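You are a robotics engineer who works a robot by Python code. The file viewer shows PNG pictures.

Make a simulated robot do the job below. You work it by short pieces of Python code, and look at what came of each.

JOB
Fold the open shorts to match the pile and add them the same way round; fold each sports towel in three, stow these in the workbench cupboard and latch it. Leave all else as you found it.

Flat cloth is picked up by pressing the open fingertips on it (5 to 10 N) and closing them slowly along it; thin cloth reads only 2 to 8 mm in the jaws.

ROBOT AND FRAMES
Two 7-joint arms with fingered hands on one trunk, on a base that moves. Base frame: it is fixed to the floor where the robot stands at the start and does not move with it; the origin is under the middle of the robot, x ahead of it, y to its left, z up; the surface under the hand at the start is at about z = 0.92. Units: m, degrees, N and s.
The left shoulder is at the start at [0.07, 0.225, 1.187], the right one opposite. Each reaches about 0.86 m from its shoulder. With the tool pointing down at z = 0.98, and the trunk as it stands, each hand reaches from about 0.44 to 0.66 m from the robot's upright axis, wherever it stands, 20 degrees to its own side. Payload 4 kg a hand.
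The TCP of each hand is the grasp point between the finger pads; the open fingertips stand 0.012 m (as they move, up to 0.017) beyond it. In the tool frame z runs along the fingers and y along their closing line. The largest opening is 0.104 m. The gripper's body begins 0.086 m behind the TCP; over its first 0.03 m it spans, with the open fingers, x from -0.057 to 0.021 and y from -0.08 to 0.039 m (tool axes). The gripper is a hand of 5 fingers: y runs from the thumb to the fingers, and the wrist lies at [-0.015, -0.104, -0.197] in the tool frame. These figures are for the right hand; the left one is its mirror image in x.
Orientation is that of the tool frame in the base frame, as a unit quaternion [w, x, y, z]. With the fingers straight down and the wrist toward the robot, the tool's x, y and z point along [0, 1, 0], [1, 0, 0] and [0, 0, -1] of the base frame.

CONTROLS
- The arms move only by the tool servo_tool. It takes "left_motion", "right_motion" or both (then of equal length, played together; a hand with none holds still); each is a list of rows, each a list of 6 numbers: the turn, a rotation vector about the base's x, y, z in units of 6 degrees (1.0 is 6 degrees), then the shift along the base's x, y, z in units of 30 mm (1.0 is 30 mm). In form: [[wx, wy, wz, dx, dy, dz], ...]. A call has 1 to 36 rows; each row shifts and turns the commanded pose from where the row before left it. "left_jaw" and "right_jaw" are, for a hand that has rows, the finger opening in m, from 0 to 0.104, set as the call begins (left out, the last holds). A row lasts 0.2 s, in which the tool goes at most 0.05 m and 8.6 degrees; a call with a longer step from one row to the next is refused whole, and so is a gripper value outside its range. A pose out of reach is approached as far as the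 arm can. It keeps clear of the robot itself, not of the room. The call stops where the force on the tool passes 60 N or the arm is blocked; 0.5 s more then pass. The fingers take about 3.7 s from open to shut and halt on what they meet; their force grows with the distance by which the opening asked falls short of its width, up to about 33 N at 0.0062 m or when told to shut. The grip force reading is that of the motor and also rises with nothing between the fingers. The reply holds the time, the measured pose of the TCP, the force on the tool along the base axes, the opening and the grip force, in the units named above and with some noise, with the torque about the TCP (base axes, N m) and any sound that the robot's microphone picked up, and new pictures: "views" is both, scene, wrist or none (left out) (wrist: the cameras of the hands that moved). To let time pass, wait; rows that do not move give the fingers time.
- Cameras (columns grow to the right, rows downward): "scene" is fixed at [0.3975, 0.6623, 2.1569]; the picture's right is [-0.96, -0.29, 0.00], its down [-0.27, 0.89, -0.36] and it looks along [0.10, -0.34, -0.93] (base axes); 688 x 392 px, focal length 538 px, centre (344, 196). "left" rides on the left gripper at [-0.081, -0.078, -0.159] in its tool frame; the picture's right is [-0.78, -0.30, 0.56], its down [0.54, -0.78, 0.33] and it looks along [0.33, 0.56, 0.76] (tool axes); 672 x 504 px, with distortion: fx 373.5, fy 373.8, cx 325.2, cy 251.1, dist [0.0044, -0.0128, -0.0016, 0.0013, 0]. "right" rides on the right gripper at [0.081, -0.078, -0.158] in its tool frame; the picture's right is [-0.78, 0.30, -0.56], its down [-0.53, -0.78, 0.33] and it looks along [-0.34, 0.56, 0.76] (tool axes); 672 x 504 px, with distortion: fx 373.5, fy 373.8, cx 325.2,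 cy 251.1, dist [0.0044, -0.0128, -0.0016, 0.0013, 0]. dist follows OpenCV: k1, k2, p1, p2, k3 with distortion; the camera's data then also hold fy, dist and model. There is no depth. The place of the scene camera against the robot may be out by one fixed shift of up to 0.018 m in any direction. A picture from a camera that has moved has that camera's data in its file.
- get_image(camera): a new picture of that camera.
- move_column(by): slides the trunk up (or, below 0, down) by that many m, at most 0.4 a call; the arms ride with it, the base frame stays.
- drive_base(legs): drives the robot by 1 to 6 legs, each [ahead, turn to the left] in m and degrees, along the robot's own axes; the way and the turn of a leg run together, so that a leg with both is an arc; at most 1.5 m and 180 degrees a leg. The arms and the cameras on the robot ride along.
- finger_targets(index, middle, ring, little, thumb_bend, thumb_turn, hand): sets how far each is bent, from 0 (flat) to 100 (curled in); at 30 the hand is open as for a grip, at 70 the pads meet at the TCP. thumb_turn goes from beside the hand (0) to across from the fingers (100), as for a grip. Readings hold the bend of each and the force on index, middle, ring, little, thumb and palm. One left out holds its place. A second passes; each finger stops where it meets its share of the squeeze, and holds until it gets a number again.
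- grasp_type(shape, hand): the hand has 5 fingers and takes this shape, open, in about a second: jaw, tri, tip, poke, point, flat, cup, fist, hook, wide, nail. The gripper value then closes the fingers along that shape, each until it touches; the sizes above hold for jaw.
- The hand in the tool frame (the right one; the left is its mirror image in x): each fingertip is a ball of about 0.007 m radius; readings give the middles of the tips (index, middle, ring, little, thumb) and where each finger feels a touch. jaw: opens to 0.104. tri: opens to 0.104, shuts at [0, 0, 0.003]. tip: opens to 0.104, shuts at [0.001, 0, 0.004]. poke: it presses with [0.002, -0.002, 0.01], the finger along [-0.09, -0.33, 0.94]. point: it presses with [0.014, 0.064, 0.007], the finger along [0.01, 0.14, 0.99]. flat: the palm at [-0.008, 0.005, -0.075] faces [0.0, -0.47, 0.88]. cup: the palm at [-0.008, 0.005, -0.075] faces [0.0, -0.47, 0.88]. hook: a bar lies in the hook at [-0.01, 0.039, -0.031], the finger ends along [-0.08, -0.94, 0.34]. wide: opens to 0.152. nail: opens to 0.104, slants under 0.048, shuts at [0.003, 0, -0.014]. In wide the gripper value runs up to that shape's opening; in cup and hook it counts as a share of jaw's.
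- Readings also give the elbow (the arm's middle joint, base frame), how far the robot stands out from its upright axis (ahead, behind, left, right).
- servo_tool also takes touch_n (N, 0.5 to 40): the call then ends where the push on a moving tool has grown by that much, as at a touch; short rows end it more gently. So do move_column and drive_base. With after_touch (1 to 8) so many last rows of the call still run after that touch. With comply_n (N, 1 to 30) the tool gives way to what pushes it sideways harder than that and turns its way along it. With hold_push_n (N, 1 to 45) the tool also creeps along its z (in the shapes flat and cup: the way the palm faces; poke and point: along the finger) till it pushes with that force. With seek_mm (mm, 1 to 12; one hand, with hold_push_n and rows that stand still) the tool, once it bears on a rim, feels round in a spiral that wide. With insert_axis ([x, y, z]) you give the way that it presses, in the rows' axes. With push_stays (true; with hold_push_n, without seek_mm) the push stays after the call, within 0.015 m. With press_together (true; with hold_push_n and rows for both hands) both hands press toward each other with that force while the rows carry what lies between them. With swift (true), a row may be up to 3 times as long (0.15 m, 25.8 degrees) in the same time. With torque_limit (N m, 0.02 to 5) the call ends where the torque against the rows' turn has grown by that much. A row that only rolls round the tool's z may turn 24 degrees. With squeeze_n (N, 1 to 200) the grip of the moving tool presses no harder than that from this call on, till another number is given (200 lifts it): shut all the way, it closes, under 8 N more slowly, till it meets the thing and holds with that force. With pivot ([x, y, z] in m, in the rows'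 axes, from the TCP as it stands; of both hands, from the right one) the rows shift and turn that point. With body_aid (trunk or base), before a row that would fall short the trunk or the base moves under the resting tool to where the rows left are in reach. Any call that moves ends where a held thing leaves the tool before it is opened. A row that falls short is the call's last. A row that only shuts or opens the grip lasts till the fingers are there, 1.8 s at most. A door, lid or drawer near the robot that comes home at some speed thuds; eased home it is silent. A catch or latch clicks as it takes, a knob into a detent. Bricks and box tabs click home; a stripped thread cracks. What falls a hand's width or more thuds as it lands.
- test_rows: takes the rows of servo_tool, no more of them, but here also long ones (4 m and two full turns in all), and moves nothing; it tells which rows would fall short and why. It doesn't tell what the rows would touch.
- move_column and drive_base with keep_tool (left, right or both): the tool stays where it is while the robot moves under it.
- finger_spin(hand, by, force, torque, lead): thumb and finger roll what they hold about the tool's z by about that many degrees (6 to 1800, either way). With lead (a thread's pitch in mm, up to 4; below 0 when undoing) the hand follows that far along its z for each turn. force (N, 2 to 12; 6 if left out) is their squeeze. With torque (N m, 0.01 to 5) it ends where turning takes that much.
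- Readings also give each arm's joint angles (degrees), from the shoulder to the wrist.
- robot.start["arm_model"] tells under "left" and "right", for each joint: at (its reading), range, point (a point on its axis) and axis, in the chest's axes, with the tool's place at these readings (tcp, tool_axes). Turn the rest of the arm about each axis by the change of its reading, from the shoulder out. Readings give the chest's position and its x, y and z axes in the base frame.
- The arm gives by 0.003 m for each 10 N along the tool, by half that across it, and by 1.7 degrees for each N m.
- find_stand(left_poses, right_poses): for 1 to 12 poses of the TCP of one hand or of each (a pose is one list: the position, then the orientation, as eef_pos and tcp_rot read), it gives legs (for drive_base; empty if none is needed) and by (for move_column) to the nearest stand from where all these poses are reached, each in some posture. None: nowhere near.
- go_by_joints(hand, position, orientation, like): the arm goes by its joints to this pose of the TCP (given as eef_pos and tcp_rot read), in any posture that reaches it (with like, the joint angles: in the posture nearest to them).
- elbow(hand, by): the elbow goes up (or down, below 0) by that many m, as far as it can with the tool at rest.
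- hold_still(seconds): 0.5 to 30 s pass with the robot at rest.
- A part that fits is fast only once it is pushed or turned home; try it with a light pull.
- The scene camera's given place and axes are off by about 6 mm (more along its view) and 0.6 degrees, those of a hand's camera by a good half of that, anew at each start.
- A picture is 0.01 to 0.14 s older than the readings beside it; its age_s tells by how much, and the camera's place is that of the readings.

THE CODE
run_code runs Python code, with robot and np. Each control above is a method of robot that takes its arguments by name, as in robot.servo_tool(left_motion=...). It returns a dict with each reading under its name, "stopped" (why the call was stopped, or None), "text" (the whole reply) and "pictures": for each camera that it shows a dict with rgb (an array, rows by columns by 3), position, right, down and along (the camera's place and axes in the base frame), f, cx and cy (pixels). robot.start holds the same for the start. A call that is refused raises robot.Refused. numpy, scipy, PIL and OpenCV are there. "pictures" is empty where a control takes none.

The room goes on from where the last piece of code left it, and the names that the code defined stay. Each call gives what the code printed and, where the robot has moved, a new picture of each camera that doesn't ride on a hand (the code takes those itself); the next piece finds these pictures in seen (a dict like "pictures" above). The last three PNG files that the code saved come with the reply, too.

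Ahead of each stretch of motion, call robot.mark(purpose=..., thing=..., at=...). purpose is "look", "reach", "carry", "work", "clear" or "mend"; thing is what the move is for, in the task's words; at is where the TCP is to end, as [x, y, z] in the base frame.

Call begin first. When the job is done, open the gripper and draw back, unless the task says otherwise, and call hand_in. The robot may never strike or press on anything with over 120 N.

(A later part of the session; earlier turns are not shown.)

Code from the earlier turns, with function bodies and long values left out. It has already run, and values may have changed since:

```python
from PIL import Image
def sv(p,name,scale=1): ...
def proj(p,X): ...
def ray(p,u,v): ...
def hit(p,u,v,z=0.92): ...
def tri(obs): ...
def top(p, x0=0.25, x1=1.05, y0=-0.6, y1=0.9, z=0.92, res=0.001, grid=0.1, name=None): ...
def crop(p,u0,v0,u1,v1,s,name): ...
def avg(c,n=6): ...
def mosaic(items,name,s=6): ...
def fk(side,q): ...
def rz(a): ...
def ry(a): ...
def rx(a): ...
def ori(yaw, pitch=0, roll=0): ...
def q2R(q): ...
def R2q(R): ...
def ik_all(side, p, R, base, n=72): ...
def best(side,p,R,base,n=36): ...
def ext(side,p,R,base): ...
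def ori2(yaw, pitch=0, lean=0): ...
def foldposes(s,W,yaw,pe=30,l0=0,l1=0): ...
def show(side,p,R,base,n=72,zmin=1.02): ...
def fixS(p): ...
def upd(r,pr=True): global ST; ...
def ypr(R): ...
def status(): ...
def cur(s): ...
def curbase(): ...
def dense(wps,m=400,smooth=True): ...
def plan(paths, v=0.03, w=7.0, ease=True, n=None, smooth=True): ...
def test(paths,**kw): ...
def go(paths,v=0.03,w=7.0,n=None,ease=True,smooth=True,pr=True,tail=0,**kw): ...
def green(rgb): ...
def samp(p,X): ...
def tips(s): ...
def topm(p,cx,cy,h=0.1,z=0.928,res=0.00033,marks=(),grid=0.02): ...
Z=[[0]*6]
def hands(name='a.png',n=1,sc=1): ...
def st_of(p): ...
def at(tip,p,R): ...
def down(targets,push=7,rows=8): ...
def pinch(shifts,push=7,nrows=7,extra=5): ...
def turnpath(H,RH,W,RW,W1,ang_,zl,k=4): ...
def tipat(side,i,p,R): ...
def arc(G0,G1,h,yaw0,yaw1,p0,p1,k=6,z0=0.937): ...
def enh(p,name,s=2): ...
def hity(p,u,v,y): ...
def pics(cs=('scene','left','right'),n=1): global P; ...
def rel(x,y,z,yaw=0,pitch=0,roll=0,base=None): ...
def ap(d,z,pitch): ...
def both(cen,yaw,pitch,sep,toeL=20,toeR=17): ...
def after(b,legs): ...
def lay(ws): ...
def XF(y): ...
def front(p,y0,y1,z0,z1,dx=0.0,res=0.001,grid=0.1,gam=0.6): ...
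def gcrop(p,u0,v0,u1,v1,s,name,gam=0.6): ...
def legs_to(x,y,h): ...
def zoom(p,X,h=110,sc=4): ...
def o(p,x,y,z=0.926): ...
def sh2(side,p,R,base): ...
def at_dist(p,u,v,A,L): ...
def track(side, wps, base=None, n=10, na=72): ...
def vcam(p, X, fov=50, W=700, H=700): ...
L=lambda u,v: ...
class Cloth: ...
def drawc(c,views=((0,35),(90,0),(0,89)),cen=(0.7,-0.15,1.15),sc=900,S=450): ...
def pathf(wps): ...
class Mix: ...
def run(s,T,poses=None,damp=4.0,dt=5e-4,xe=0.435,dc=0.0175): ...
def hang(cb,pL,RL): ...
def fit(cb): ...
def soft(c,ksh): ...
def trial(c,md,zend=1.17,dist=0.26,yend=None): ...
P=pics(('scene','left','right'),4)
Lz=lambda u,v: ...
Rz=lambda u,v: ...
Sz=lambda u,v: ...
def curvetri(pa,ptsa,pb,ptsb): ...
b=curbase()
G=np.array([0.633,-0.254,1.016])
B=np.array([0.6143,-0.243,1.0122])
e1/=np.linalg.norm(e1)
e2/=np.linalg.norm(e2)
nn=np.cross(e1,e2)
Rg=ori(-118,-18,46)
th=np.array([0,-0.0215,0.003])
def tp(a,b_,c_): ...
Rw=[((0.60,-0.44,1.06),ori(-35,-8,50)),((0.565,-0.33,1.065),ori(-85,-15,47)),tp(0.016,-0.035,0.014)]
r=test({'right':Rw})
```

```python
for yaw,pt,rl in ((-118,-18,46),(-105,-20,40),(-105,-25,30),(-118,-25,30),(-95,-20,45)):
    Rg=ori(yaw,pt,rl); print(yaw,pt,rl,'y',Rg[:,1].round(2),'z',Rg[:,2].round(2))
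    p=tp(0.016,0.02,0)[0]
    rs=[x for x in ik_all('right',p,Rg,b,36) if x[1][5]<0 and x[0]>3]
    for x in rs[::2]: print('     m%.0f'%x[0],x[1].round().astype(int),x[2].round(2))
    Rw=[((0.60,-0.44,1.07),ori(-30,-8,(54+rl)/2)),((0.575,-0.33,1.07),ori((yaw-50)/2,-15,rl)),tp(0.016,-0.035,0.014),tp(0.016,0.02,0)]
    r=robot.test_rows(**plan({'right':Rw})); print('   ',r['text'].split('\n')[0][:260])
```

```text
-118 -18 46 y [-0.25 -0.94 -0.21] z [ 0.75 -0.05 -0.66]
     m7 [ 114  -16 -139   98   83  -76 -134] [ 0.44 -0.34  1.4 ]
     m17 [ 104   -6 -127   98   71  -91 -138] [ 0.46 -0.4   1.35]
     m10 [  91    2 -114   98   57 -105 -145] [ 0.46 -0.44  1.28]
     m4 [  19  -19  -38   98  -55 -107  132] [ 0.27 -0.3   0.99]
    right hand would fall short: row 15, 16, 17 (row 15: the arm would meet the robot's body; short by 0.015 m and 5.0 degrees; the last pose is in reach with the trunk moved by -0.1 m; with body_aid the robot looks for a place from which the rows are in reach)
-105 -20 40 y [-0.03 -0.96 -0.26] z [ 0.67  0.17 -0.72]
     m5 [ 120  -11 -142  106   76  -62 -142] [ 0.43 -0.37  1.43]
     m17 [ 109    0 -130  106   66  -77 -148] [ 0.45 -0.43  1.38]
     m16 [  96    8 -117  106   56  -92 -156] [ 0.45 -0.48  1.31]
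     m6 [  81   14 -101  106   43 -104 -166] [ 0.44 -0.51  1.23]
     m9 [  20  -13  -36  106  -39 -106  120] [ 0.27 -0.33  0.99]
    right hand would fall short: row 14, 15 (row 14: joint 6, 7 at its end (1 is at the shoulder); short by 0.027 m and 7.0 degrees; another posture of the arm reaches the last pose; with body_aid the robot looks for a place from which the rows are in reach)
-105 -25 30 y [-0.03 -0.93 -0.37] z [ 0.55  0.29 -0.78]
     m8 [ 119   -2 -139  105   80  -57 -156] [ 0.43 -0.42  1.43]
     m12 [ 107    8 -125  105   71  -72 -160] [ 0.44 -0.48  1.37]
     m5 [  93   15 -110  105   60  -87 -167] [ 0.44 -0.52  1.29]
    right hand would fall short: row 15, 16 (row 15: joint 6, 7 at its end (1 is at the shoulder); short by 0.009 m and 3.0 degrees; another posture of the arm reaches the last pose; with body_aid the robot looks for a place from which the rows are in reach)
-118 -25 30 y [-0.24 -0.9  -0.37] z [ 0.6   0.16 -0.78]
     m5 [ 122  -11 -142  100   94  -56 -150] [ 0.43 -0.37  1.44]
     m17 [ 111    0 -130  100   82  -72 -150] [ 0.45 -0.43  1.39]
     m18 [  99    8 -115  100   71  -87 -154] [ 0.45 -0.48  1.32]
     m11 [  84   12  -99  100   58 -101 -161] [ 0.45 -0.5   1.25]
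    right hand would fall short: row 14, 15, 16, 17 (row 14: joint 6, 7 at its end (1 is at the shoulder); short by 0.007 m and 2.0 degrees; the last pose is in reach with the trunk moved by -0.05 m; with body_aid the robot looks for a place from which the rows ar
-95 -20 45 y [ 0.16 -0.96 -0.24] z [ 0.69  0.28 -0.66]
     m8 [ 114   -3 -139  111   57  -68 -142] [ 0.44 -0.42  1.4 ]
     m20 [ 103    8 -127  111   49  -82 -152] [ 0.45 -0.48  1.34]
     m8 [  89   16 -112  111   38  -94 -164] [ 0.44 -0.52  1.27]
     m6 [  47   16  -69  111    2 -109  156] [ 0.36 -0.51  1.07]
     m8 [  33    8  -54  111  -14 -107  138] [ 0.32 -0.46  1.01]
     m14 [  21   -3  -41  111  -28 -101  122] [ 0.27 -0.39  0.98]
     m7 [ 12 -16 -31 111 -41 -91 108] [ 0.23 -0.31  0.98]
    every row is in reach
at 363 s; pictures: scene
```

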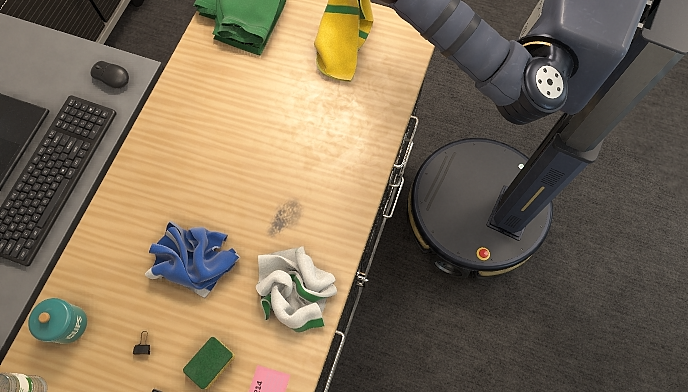

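```python
th=np.array([0,-0.018,0.003])
for yaw,pt,rl in ((-100,-20,45),(-100,-15,55),(-105,-18,55),(-108,-22,60),(-95,-12,50),(-100,-20,65)):
    Rg=ori(yaw,pt,rl)
    Rw=[((0.61,-0.44,1.06),ori(-30,-8,(54+rl)/2)),((0.585,-0.34,1.055),ori((yaw-50)/2,-15,rl)),tp(0.016,-0.022,0.014),tp(0.016,0.02,0)]
    r=robot.test_rows(**plan({'right':Rw})); print(yaw,pt,rl,'ang %.0f'%np.degrees(np.arccos(-Rg[:,1]@nn)),r['text'].split('\n')[0][:130])
```

```text
-100 -20 45 ang 32 every row is in reach
-100 -15 55 ang 30 every row is in reach
-105 -18 55 ang 27 every row is in reach
-108 -22 60 ang 29 every row is in reach
-95 -12 50 ang 32 every row is in reach
-100 -20 65 ang 36 every row is in reach
at 363 s; pictures: scene
```

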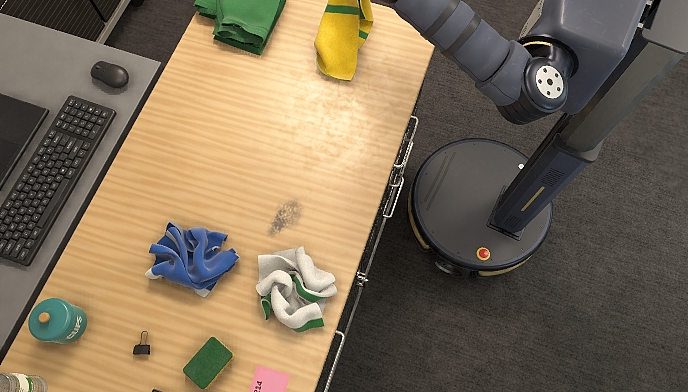

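```python
Rg=ori(-105,-18,55)
Rw=[((0.61,-0.44,1.06),ori(-30,-8,54)),((0.583,-0.34,1.055),ori(-77,-15,55)),tp(0.016,-0.024,0.014)]
robot.mark(purpose='reach',thing='yellow sports towel, second corner',at=tp(0.016,0.02,0)[0].round(3).tolist())
go({'right':Rw},right_jaw=0.022)
hands('a.png',3); T=tips('right'); print(T, ((T-B)@np.array([e1,e2,nn]).T).round(3))
Image.fromarray(np.hstack([np.array(Image.fromarray(P['left']['rgb'][290:504,230:444]).resize((856,856),Image.BICUBIC)),np.array(Image.fromarray(P['right']['rgb'][200:414,180:394]).resize((856,856),Image.BICUBIC))])).save('b.png')
print(proj(P['right'],B))
```

```text
t 366.8 stopped: None base [0.107, -0.1591, -10.3] chest z 1.2823
  left [0.68, -0.3247, 1.2002] z=[ 0.13 -0.13 -0.98] y=[0.91 0.42 0.07] F [0.1, 0.6, -0.8] open 0.0 gf 33.1 ff [0.1, 0.0, 0.0, 0.1, 0.1, 0.0] q [114, 0, -103, 80, 75, -90, 116] elb [0.511, -0.023, 1.414]
  right [0.6066, -0.2483, 1.0395] z=[ 0.83  0.1  -0.55] y=[-0.   -0.98 -0.17] F [-1.3, -1.5, 0.6] open 0.0211 gf 0.1 ff [0.0, 0.0, 0.0, 0.0, 0.0, 0.0] q [28, -2, -59, 110, -38, -115, 141] elb [0.302, -0.394, 0.997]
[[ 0.6132 -0.2667  1.0389]
 [ 0.604  -0.2636  1.0257]
 [ 0.5912 -0.2621  1.014 ]
 [ 0.5722 -0.2625  1.0082]
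 [ 0.6097 -0.2305  1.0418]] [[ 0.031 -0.009 -0.016]
 [ 0.015 -0.01  -0.02 ]
 [-0.001 -0.013 -0.027]
 [-0.014 -0.025 -0.037]
 [ 0.017 -0.024  0.014]]
[326.67833511 341.17634339]
at 367 s; pictures: scene, a.png, b.png
```

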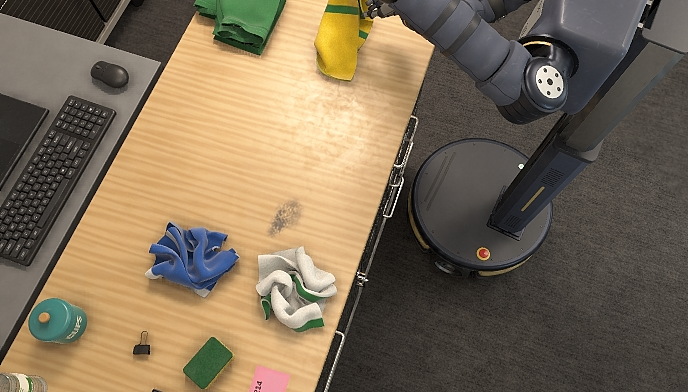

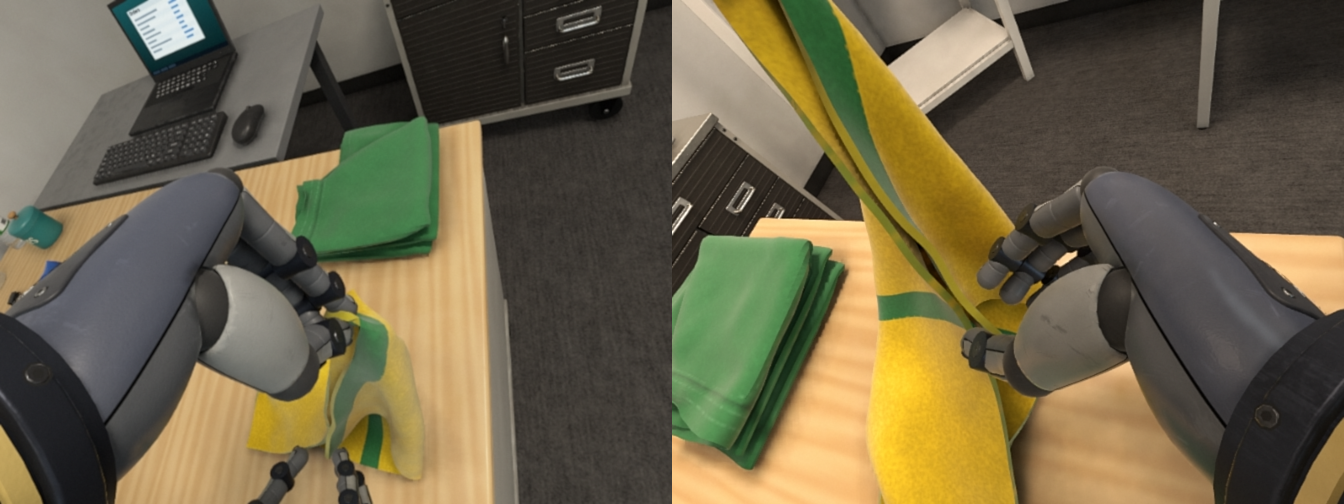

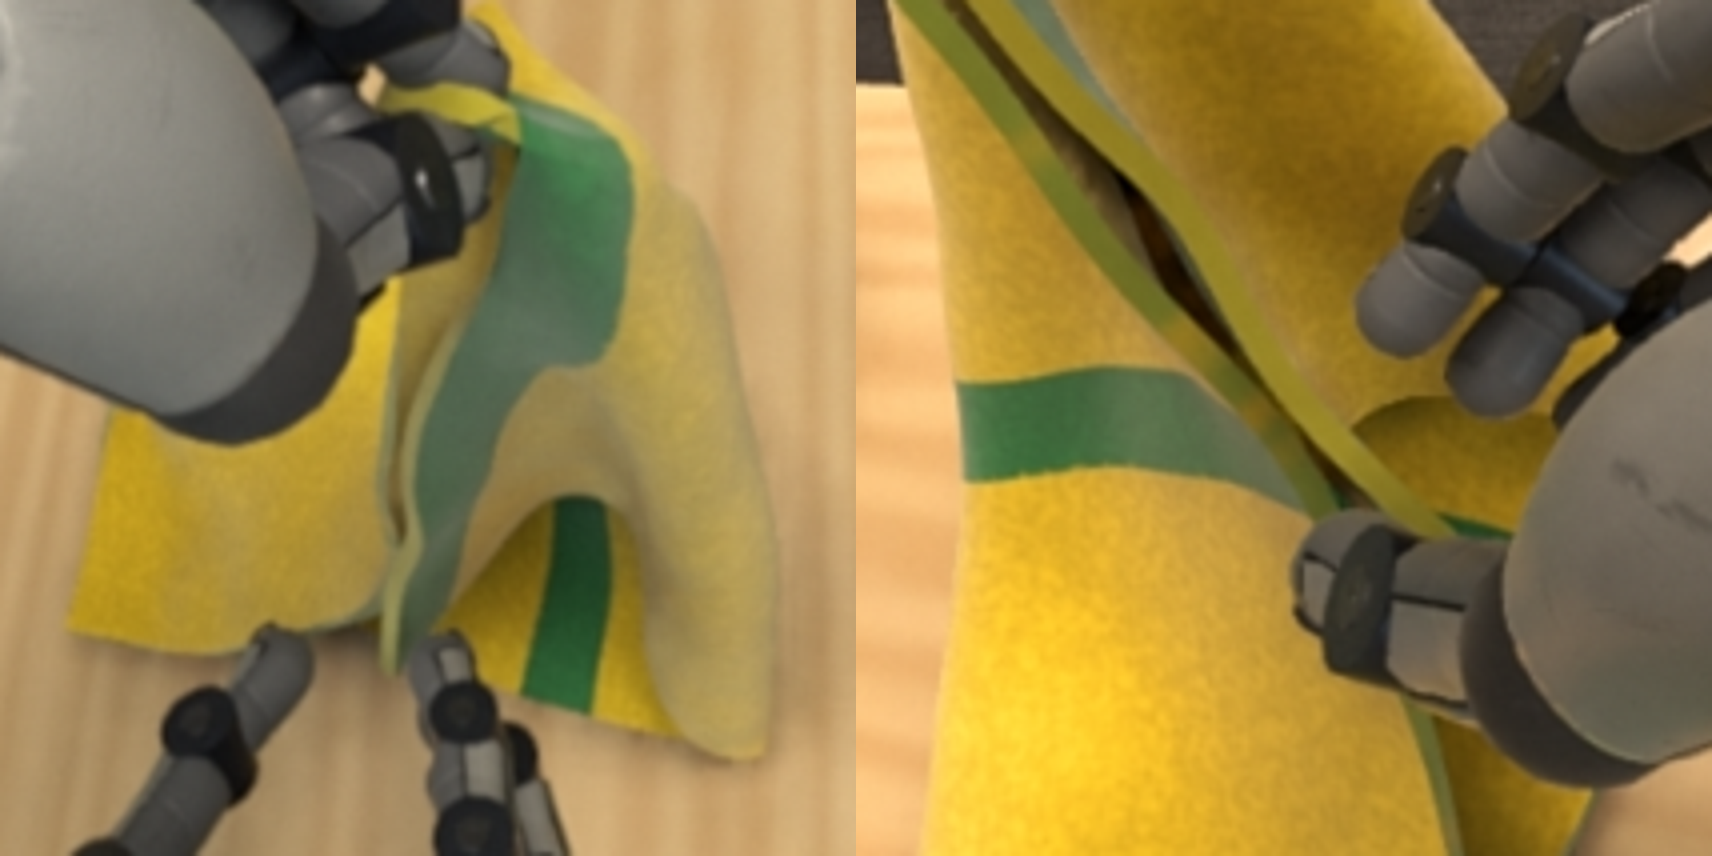

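```python
for i in (0,4): print(((proj(P['left'],T[i])-[230,290]+.5)*4-.5).round(), ((proj(P['right'],T[i])-[180,200]+.5)*4-.5).round()+[856,0])
Rz=lambda u,v:(P['right'],180+(u-856+.5)/4-.5,200+(v+.5)/4-.5)
def curvetri(pa,ptsa,pb,ptsb):
    ptsb=np.array(ptsb,float); t=np.linspace(0,len(ptsb)-1,200); pb_=np.stack([np.interp(t,np.arange(len(ptsb)),ptsb[:,i]) for i in range(2)],1)
    for a in ptsa:
        res=[tri([pa(*a),pb(*q)]) for q in pb_]; k=int(np.argmin([x[1][0] for x in res])); X=res[k][0]; print('  ',a,X.round(3),round(res[k][1][0],4),((X-B)@np.array([e1,e2,nn]).T).round(3))
print('AB'); curvetri(Lz,[(390,665),(392,600),(410,545),(405,490)],Rz,[(1140,170),(1200,260),(1250,345),(1310,420),(1380,480),(1440,530),(1470,555)])
print('AD'); curvetri(Lz,[(385,500),(395,545),(380,600),(330,620)],Rz,[(1050,180),(1150,310),(1260,410),(1320,505),(1380,620),(1420,720),(1445,840)])
```

```text
[449. 695.] [1418.  338.]
[289. 690.] [1364.  599.]
AB
   (390, 665) [ 0.617 -0.248  1.03 ] 0.0 [ 0.018 -0.007 -0.   ]
   (392, 600) [ 0.629 -0.258  1.052] 0.0 [ 0.044 -0.007  0.002]
   (410, 545) [ 0.638 -0.272  1.075] 0.0002 [ 0.072 -0.009 -0.002]
   (405, 490) [ 0.645 -0.271  1.073] 0.0045 [ 0.073 -0.002  0.001]
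AD
   (385, 500) [ 0.646 -0.266  1.076] 0.0 [ 0.075 -0.005  0.007]
   (395, 545) [ 0.639 -0.258  1.053] 0.0 [0.05  0.    0.007]
   (380, 600) [ 0.629 -0.251  1.043] 0.0 [ 0.034 -0.004  0.006]
   (330, 620) [ 0.624 -0.249  1.062] 0.0 [ 0.047 -0.019  0.008]
at 367 s; pictures: none, as the robot has not moved
```

```python
Rw=[tp(0.012,-0.004,0.012),tp(0.011,0.004,0.002),tp(0.011,0.016,-0.004)]
r=test({'right':Rw},v=0.01)
go({'right':Rw},v=0.01)
hands('a.png',3); T=tips('right'); print(((T-B)@np.array([e1,e2,nn]).T).round(3))
def zz(): Image.fromarray(np.hstack([np.array(Image.fromarray(P['left']['rgb'][290:504,230:444]).resize((856,856),Image.BICUBIC)),np.array(Image.fromarray(P['right']['rgb'][200:414,200:414]).resize((856,856),Image.BICUBIC))])).save('b.png')
zz()
```

```text
7 rows: every row is in reach
right fingertips at the last pose, as now bent (base frame): [[0.634, -0.292, 1.009], [0.625, -0.29, 0.995], [0.613, -0.288, 0.984], [0.594, -0.288, 0.977], [0.63, -0.256, 1.011]]
t 368.6 stopped: None base [0.107, -0.1591, -10.3] chest z 1.2825
  left [0.6801, -0.3246, 1.2004] z=[ 0.13 -0.13 -0.98] y=[0.91 0.42 0.07] F [0.2, 0.8, -0.8] open 0.0 gf 32.9 ff [0.0, 0.0, 0.1, 0.0, 0.0, 0.0] q [114, 0, -103, 80, 75, -90, 116] elb [0.511, -0.023, 1.414]
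  right [0.627, -0.2742, 1.0101] z=[ 0.83  0.1  -0.54] y=[ 0.   -0.98 -0.18] F [0.7, -2.4, 1.3] open 0.0211 gf 0.2 ff [0.0, 0.0, 0.1, 0.0, 0.0, 0.1] q [26, 2, -56, 107, -36, -108, 144] elb [0.289, -0.416, 0.99]
[[ 0.026  0.031 -0.035]
 [ 0.011  0.03  -0.039]
 [-0.005  0.027 -0.045]
 [-0.018  0.016 -0.056]
 [ 0.013  0.016 -0.004]]
at 369 s; pictures: scene, a.png, b.png
```

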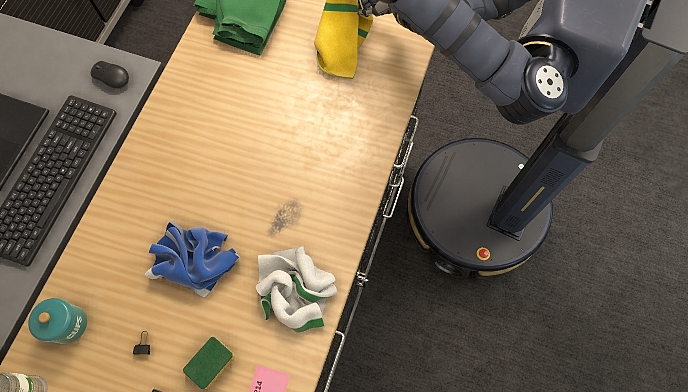

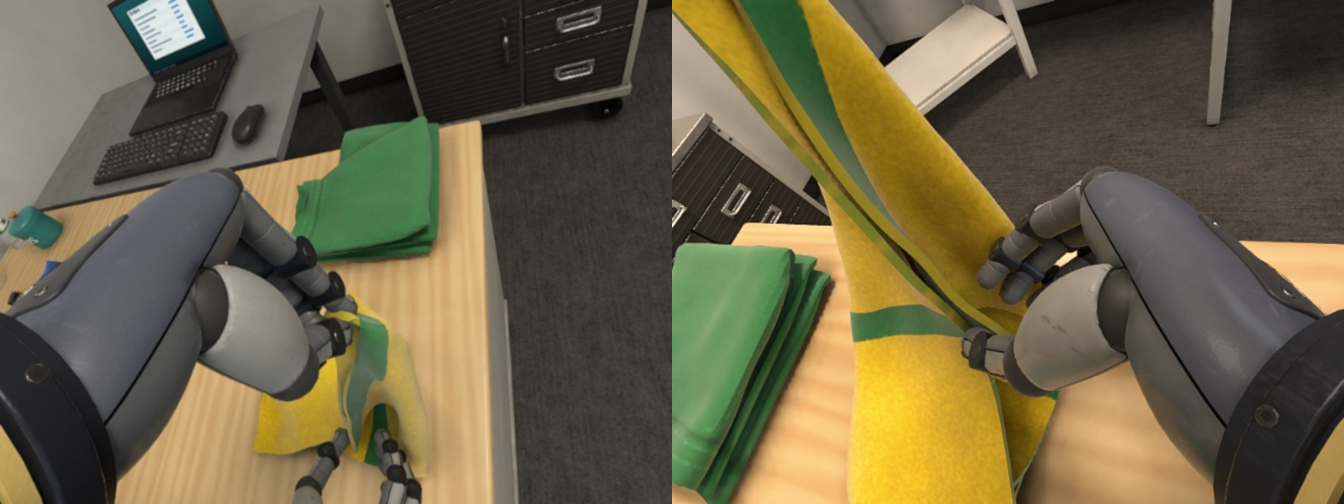

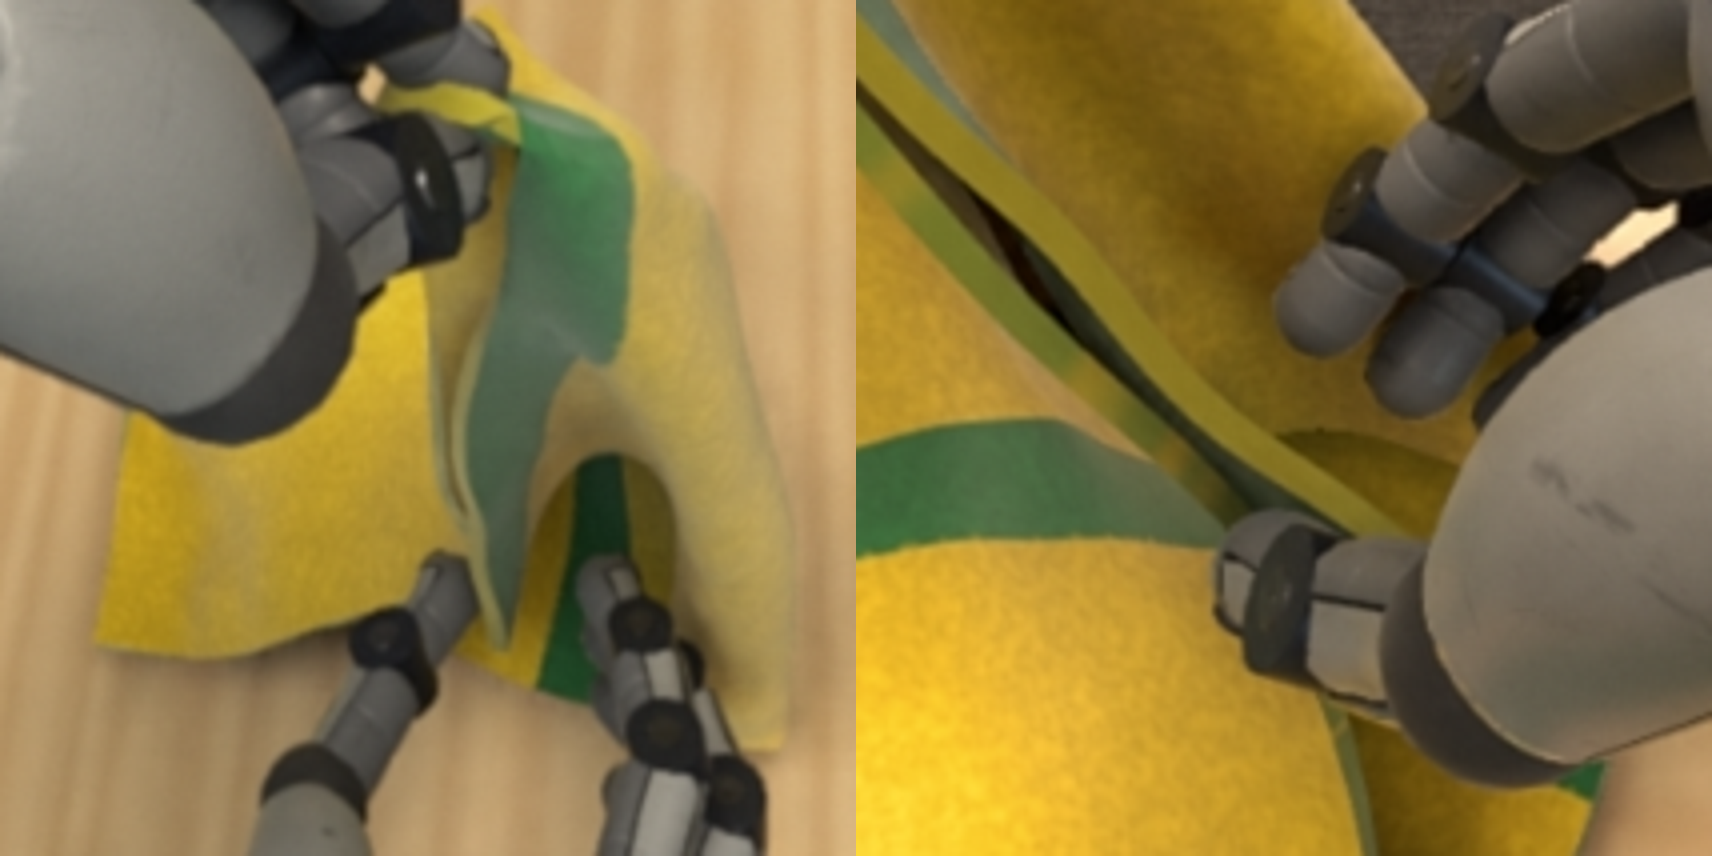

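```python
d=(-0.008*Rg[:,1])/4/0.03
upd(robot.servo_tool(right_motion=[[0,0,0,*d]]*4+Z*5,right_jaw=0.0))
hands('a.png',3); zz()
```

```text
t 370.6 stopped: None base [0.107, -0.1591, -10.3] chest z 1.2825
  left [0.6801, -0.3246, 1.2002] z=[ 0.13 -0.13 -0.98] y=[0.91 0.42 0.07] F [0.2, 1.2, -1.2] open 0.0 gf 33.2 ff [0.1, 0.0, 0.0, 0.0, 0.1, 0.0] q [114, 0, -103, 80, 75, -90, 116] elb [0.511, -0.023, 1.414]
  right [0.6269, -0.2655, 1.0114] z=[ 0.83  0.1  -0.54] y=[ 0.   -0.98 -0.18] F [1.1, -1.6, 1.7] open 0.0 gf 33.0 ff [0.0, 0.0, 0.0, 0.0, 0.0, 0.1] q [26, 0, -57, 106, -37, -108, 144] elb [0.291, -0.408, 0.991]
at 371 s; pictures: scene, a.png, b.png
```

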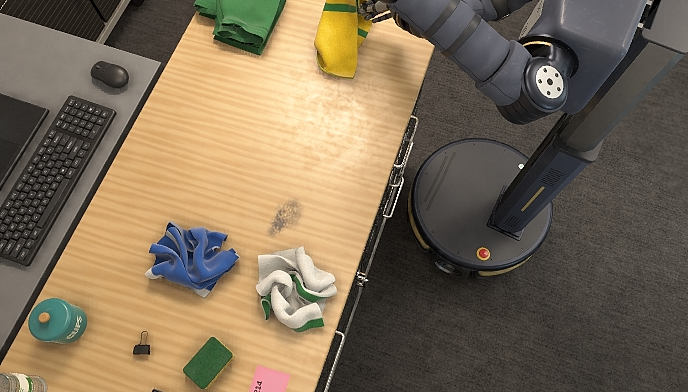

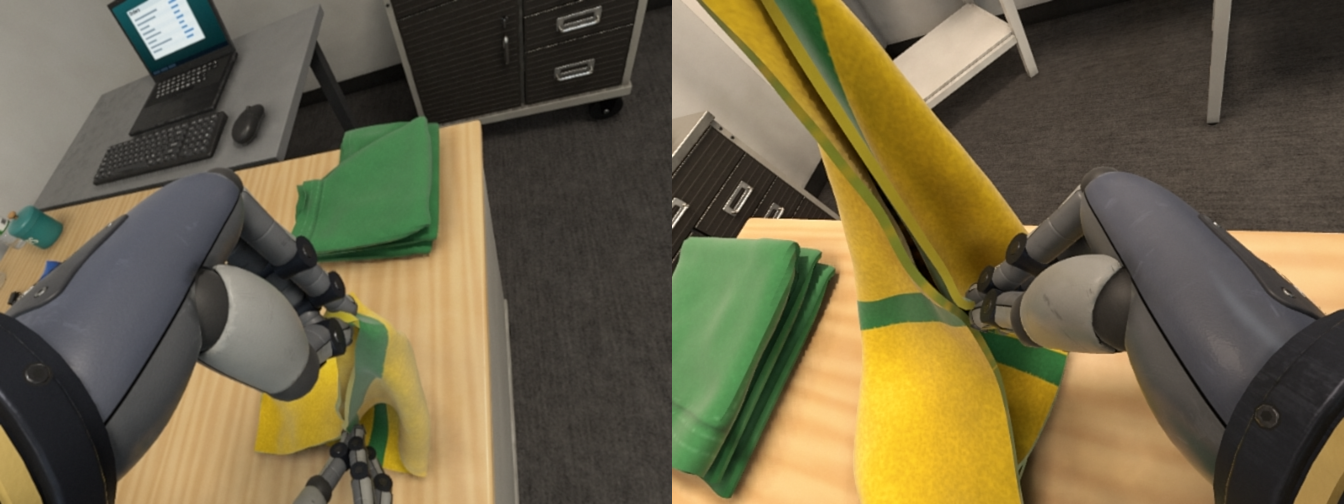

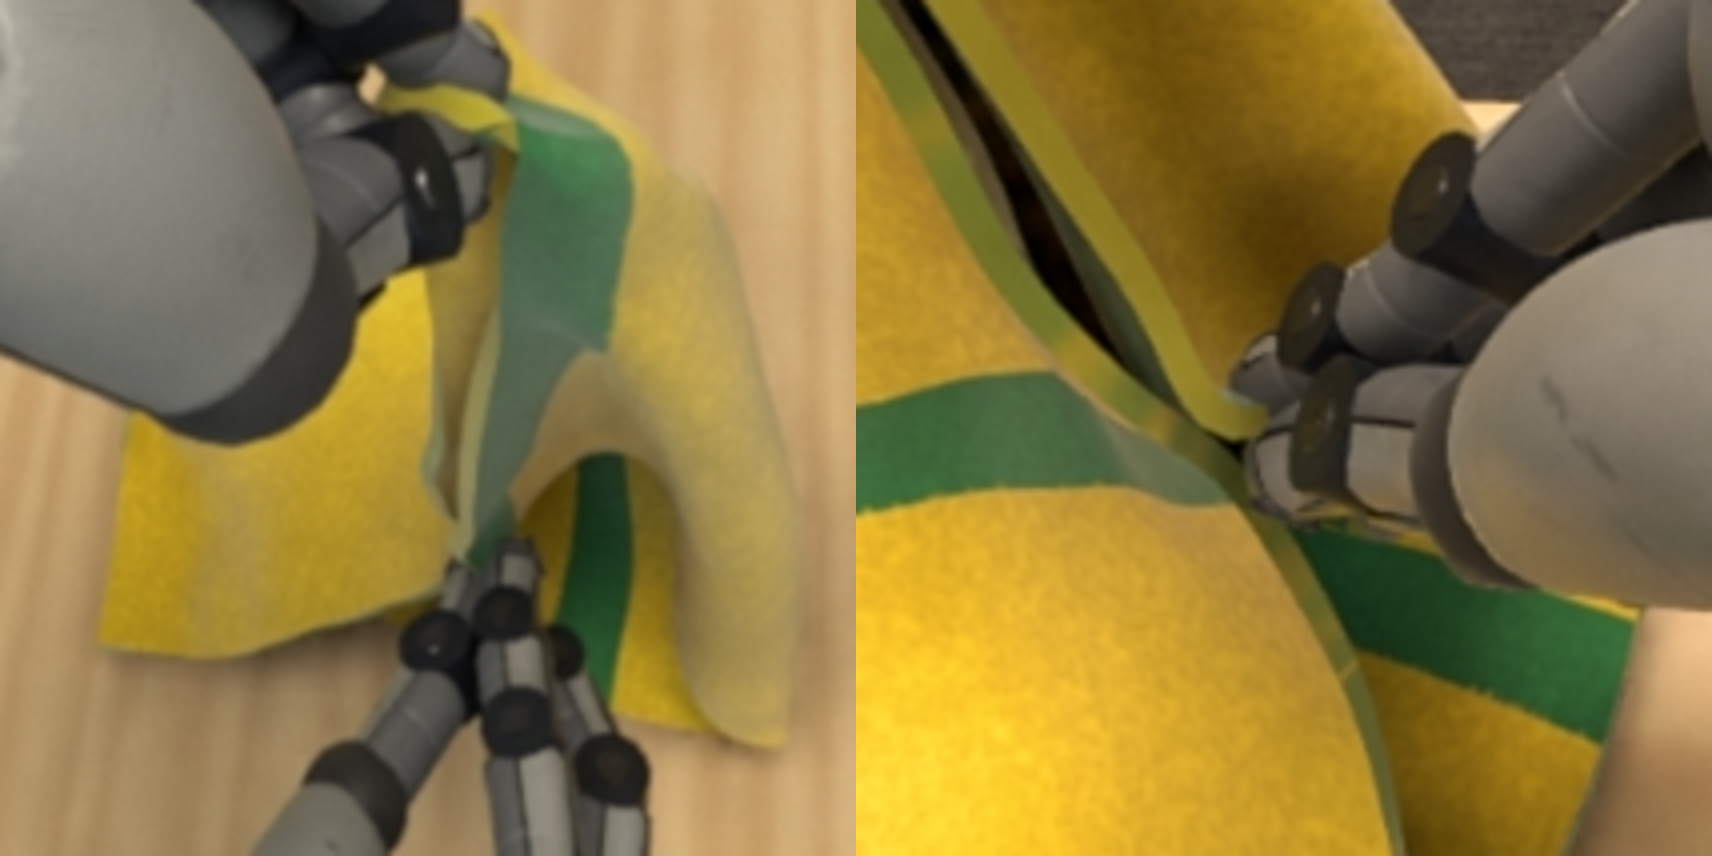

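```python
Lw=[((0.715,-0.27,1.25),ori(10,6,-6)),((0.70,-0.17,1.315),ori(-10,10,-2)),((0.618,-0.11,1.385),ori(-25,12,0))]
Rw=[((0.618,-0.30,1.10),ori(-68,-15,48)),((0.625,-0.33,1.235),ori(-28,-2,28)),((0.61,-0.313,1.385),ori(5,12,0))]
m=plan({'left':Lw,'right':Rw},v=0.022,w=6)
def sepcheck(m):
    a=cur('left')[0]+np.cumsum(np.array(m['left_motion'])[:,3:],0)*0.03; b_=cur('right')[0]+np.cumsum(np.array(m['right_motion'])[:,3:],0)*0.03; print(np.linalg.norm(a-b_,axis=1).round(3))
sepcheck(m); track('right',Rw,n=4); track('left',Lw,n=3)
r=test({'left':Lw,'right':Rw},v=0.022,w=6)
```

```text
[0.204 0.201 0.197 0.193 0.189 0.185 0.181 0.178 0.176 0.177 0.18  0.186
 0.191 0.195 0.197 0.199 0.201 0.202 0.203 0.203 0.203 0.203]
   (array([ 0.62, -0.29,  1.07]), 17, [20, 1, -36, 125, -21, -98, 104], array([ 0.26, -0.41,  0.98]))
   (array([ 0.62, -0.32,  1.16]), 5, [45, 15, -30, 125, 19, -110, 90], array([ 0.36, -0.51,  1.07]))
   (array([ 0.62, -0.33,  1.27]), 16, [84, 33, -52, 113, 59, -99, 82], array([ 0.39, -0.61,  1.27]))
   (array([ 0.61, -0.31,  1.39]), 20, [111, 30, -64, 102, 74, -95, 54], array([ 0.38, -0.59,  1.4 ]))
   (array([ 0.72, -0.27,  1.25]), 30, [117, 12, -99, 83, 73, -85, 94], array([0.51, 0.04, 1.43]))
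   (array([ 0.7 , -0.17,  1.32]), 37, [123, 33, -96, 99, 77, -78, 69], array([0.48, 0.17, 1.44]))
   (array([ 0.62, -0.11,  1.38]), 34, [134, 48, -91, 110, 92, -77, 52], array([0.42, 0.25, 1.45]))
22 rows: every row is in reach
left fingertips at the last pose, as now bent (base frame): [[0.614, -0.115, 1.382], [0.614, -0.097, 1.384], [0.63, -0.085, 1.385], [0.634, -0.072, 1.398], [0.608, -0.104, 1.382]]
right fingertips at the last pose, as now bent (base frame): [[0.616, -0.306, 1.381], [0.612, -0.324, 1.381], [0.613, -0.34, 1.385], [0.614, -0.356, 1.397], [0.608, -0.312, 1.38]]
at 371 s; pictures: scene
```

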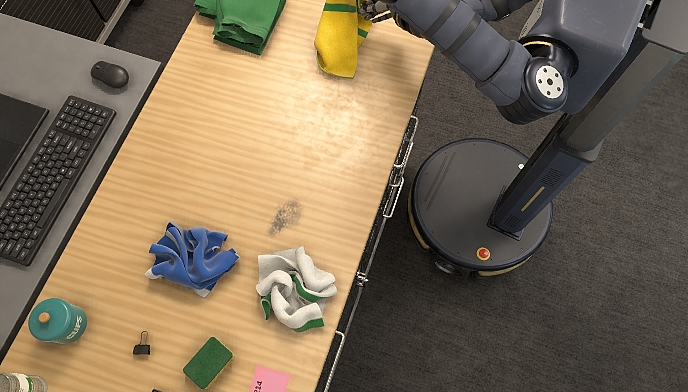

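```python
robot.mark(purpose='work',thing='yellow sports towel, spread it hanging',at=[0.61,-0.313,1.385])
r=go({'left':Lw,'right':Rw},v=0.022,w=6,tail=2)
hands('a.png',2,sc=1.4)
```

```text
t 376.6 stopped: None base [0.107, -0.1591, -10.3] chest z 1.2816
  left [0.6178, -0.1099, 1.3849] z=[ 0.19 -0.09 -0.98] y=[ 0.89 -0.41  0.2 ] F [-1.3, 0.6, -1.8] open 0.0 gf 32.9 ff [0.1, 0.0, 0.1, 0.0, 0.1, 0.0] q [133, 48, -89, 110, 91, -79, 52] elb [0.428, 0.244, 1.442]
  right [0.6108, -0.3137, 1.3846] z=[ 0.21  0.02 -0.98] y=[0.97 0.08 0.21] F [0.0, -0.3, -0.5] open 0.0 gf 33.1 ff [0.0, 0.0, 0.0, 0.0, 0.0, 0.1] q [105, 27, -56, 102, 69, -100, 53] elb [0.395, -0.58, 1.37]
at 378 s; pictures: scene, a.png
```

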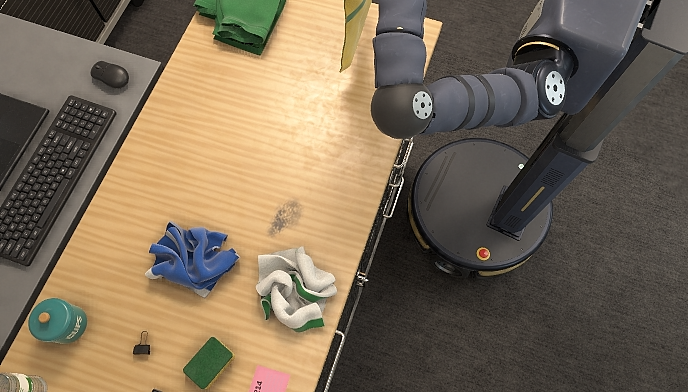

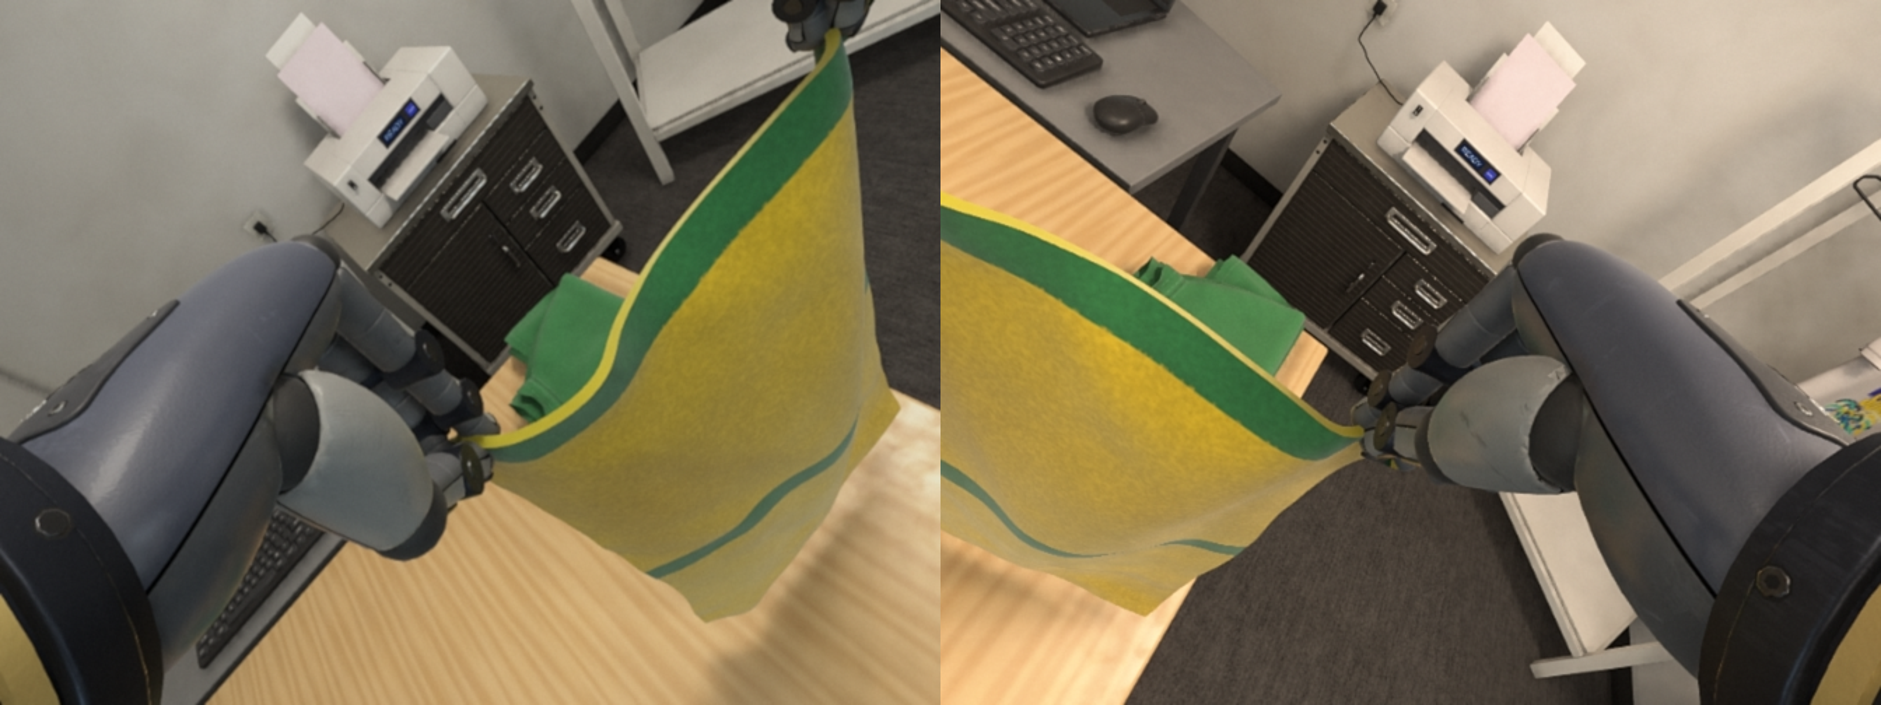

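```python
P=pics(('scene','left','right'),3)
VL=vcam(P['left'],(0.62,-0.22,1.2),85,900,900); VR=vcam(P['right'],(0.62,-0.22,1.2),85,900,900)
Image.fromarray(np.hstack([P['left']['rgb'],P['right']['rgb']])).resize((2016,756),Image.BICUBIC).save('a.png')
Image.fromarray(P['scene']['rgb'][0:100,290:410]).resize((960,800),Image.BICUBIC).save('b.png')
```

```text
at 378 s; pictures: b.png
```

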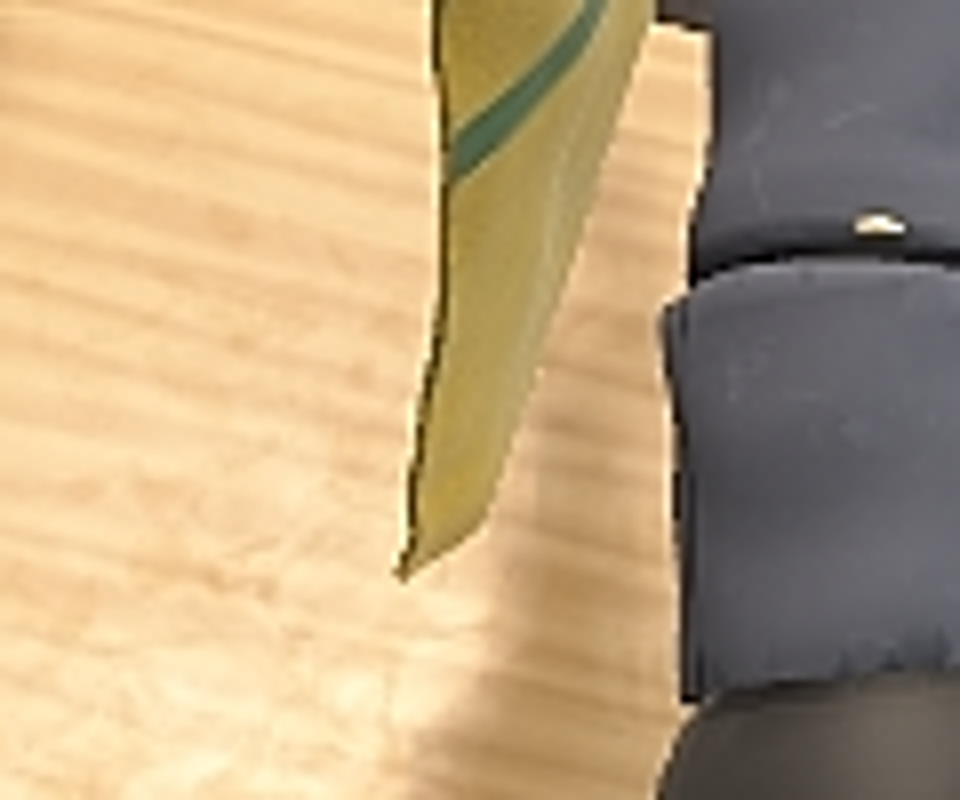

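```python
Image.fromarray(np.hstack([P['left']['rgb'],P['right']['rgb']])).resize((2016,756),Image.BICUBIC).save('c.png')
print('D',tri([(P['left'],505,443.6),Sz(403,580)]))
print('C',tri([(P['left'],643,289),(P['right'],146.4,438.6)]))
La=lambda u,v:(P['left'],u/1.4,v/1.4); Ra=lambda u,v:(P['right'],(u-941)/1.4,v/1.4)
pts=np.array([(941,200),(1000,215),(1060,240),(1120,275),(1180,310),(1240,358),(1290,398),(1330,425),(1362,432)],float); t=np.linspace(0,len(pts)-1,200); pb_=np.stack([np.interp(t,np.arange(len(pts)),pts[:,i]) for i in range(2)],1)
out=[]
for a in [(612,335),(640,275),(690,212),(750,145),(800,90),(828,50)]:
    res=[tri([La(*a),Ra(*q)]) for q in pb_]; k=int(np.argmin([x[1][0] for x in res])); print(a,res[k][0].round(3),round(res[k][1][0],4))
print(tips('left'),tips('right'))
```

```text
D (array([ 0.641387  , -0.08698974,  0.9717491 ]), [0.00030862975244621177, 0.00030862975244627693])
C (array([ 0.62206731, -0.32822593,  1.01446662]), [0.0007404265951650996, 0.000740426595165109])
(612, 335) [ 0.596 -0.172  1.385] 0.0
(640, 275) [ 0.6   -0.194  1.389] 0.0
(690, 212) [ 0.63  -0.242  1.355] 0.0
(750, 145) [ 0.62  -0.271  1.364] 0.0
(800, 90) [ 0.541 -0.205  1.457] 0.0003
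(828, 50) [ 0.537 -0.207  1.462] 0.0003
[[ 0.614  -0.1147  1.3825]
 [ 0.6139 -0.0969  1.3835]
 [ 0.6295 -0.0852  1.3845]
 [ 0.633  -0.0712  1.398 ]
 [ 0.6079 -0.1056  1.3822]] [[ 0.6155 -0.3062  1.38  ]
 [ 0.6116 -0.3251  1.3807]
 [ 0.6131 -0.3401  1.3842]
 [ 0.614  -0.3564  1.3962]
 [ 0.6097 -0.3136  1.3818]]
at 378 s; pictures: none, as the robot has not moved
```

```python
robot.mark(purpose='carry',thing='yellow sports towel, to lay it flat',at=[0.46,-0.31,1.35])
upd(robot.drive_base(legs=[[-0.06,8]]))
HB=-2.3; ub=rz(HB)@[1,0,0]; lb=rz(HB)@[0,1,0]
def pair(x,yc,z,pt,sep,yl=-22,yr=6,dl=(0,0,0),dr=(0,0,0)):
    c=np.array([x,yc-0.04*(x-0.6),z]); return (c+lb*sep/2+dl,ori(HB+yl,pt)),(c-lb*sep/2+dr,ori(HB+yr,pt))
def pairs(lst,**kw):
    w=[pair(*a,**kw) for a in lst]; return {'left':[a for a,_ in w],'right':[b for _,b in w]}
yc=-0.20; x0=0.478
pth=pairs([(x0+0.0,yc,1.365,8,0.214),(x0-0.012,yc,1.34,6,0.218),(x0+0.05,yc,1.29,6,0.218),(x0+0.17,yc,1.18,6,0.218)])
track('left',pth['left'],n=4); track('right',pth['right'],n=4)
r=test(pth,v=0.018)
```

```text
t 379.1 stopped: None base [0.0462, -0.1566, -2.1] chest z 1.2816
  left [0.5441, -0.0321, 1.3859] z=[ 0.2  -0.06 -0.98] y=[ 0.94 -0.28  0.21] F [-1.3, 1.6, -0.8] open 0.0 gf 32.6 ff [0.0, 0.0, 0.0, 0.0, 0.0, 0.1] q [133, 48, -89, 110, 91, -79, 52] elb [0.308, 0.292, 1.442]
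  right [0.5648, -0.2342, 1.3852] z=[ 0.21  0.05 -0.98] y=[0.95 0.21 0.21] F [-0.9, -1.7, 2.5] open 0.0 gf 32.8 ff [0.0, 0.0, 0.0, 0.0, 0.0, 0.0] q [105, 27, -56, 102, 69, -100, 53] elb [0.39, -0.529, 1.371]
   (array([ 0.48, -0.09,  1.37]), 27, [131, 43, -83, 117, 96, -81, 57], array([0.32, 0.27, 1.45]))
   (array([ 0.47, -0.09,  1.34]), 23, [129, 44, -83, 121, 96, -81, 59], array([0.32, 0.28, 1.44]))
   (array([ 0.53, -0.09,  1.29]), 27, [119, 44, -86, 117, 85, -76, 56], array([0.35, 0.27, 1.41]))
   (array([ 0.65, -0.09,  1.18]), 43, [101, 38, -90, 101, 70, -64, 47], array([0.4 , 0.24, 1.33]))
   (array([ 0.47, -0.3 ,  1.37]), 20, [127, 45, -77, 119, 90, -95, 69], array([ 0.29, -0.61,  1.43]))
   (array([ 0.46, -0.3 ,  1.34]), 21, [132, 47, -84, 123, 93, -91, 72], array([ 0.28, -0.62,  1.44]))
   (array([ 0.52, -0.31,  1.29]), 24, [121, 47, -87, 120, 82, -85, 69], array([ 0.31, -0.62,  1.41]))
   (array([ 0.64, -0.31,  1.18]), 40, [102, 41, -91, 104, 64, -72, 62], array([ 0.36, -0.6 ,  1.34]))
24 rows: every row is in reach
left fingertips at the last pose, as now bent (base frame): [[0.65, -0.099, 1.177], [0.65, -0.081, 1.179], [0.665, -0.069, 1.179], [0.671, -0.056, 1.192], [0.644, -0.09, 1.178]]
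right fingertips at the last pose, as now bent (base frame): [[0.65, -0.304, 1.175], [0.645, -0.323, 1.175], [0.646, -0.338, 1.179], [0.648, -0.354, 1.192], [0.643, -0.311, 1.176]]
at 380 s; pictures: scene
```

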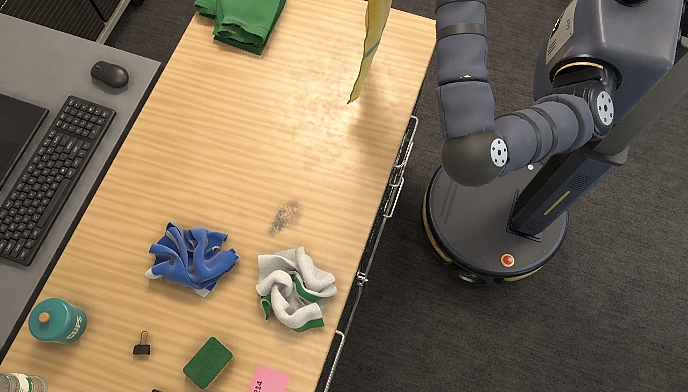

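```python
pth=pairs([(0.44,yc+0.01,1.375,6,0.213),(0.395,yc,1.335,3,0.218),(0.40,yc,1.305,3,0.218),(0.47,yc,1.293,4,0.218),(0.56,yc,1.262,5,0.218),(0.67,yc,1.175,6,0.218)])
r=test(pth,v=0.018)
if 'every row' in r['text']:
    go(pth,v=0.018)
hands('a.png',2)
im=[top(P[c],0.38,0.78,-0.42,0.02,z=0.925,res=0.0008,grid=0.05) for c in ('scene','left','right')]
Image.fromarray(np.hstack(im)).save('b.png')
```

```text
33 rows: every row is in reach
left fingertips at the last pose, as now bent (base frame): [[0.672, -0.1, 1.172], [0.672, -0.082, 1.174], [0.687, -0.069, 1.174], [0.693, -0.057, 1.187], [0.666, -0.091, 1.173]]
right fingertips at the last pose, as now bent (base frame): [[0.672, -0.305, 1.17], [0.667, -0.324, 1.17], [0.668, -0.339, 1.175], [0.67, -0.355, 1.187], [0.665, -0.312, 1.171]]
t 390.2 stopped: None base [0.0465, -0.1566, -2.1] chest z 1.2814
  left [0.6757, -0.0948, 1.1745] z=[ 0.09 -0.04 -1.  ] y=[ 0.91 -0.41  0.1 ] F [-1.4, -0.7, -0.1] open 0.0 gf 33.0 ff [0.0, 0.1, 0.1, 0.1, 0.0, 0.0] q [108, 35, -101, 95, 75, -56, 46] elb [0.401, 0.23, 1.364]
  right [0.6668, -0.313, 1.1748] z=[ 0.11  0.   -0.99] y=[0.99 0.06 0.11] F [-2.8, 0.2, 1.5] open 0.0 gf 33.1 ff [0.0, 0.0, 0.0, 0.0, 0.1, 0.0] q [98, 39, -87, 99, 62, -72, 58] elb [0.365, -0.586, 1.32]
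at 394 s; pictures: scene, a.png, b.png
```

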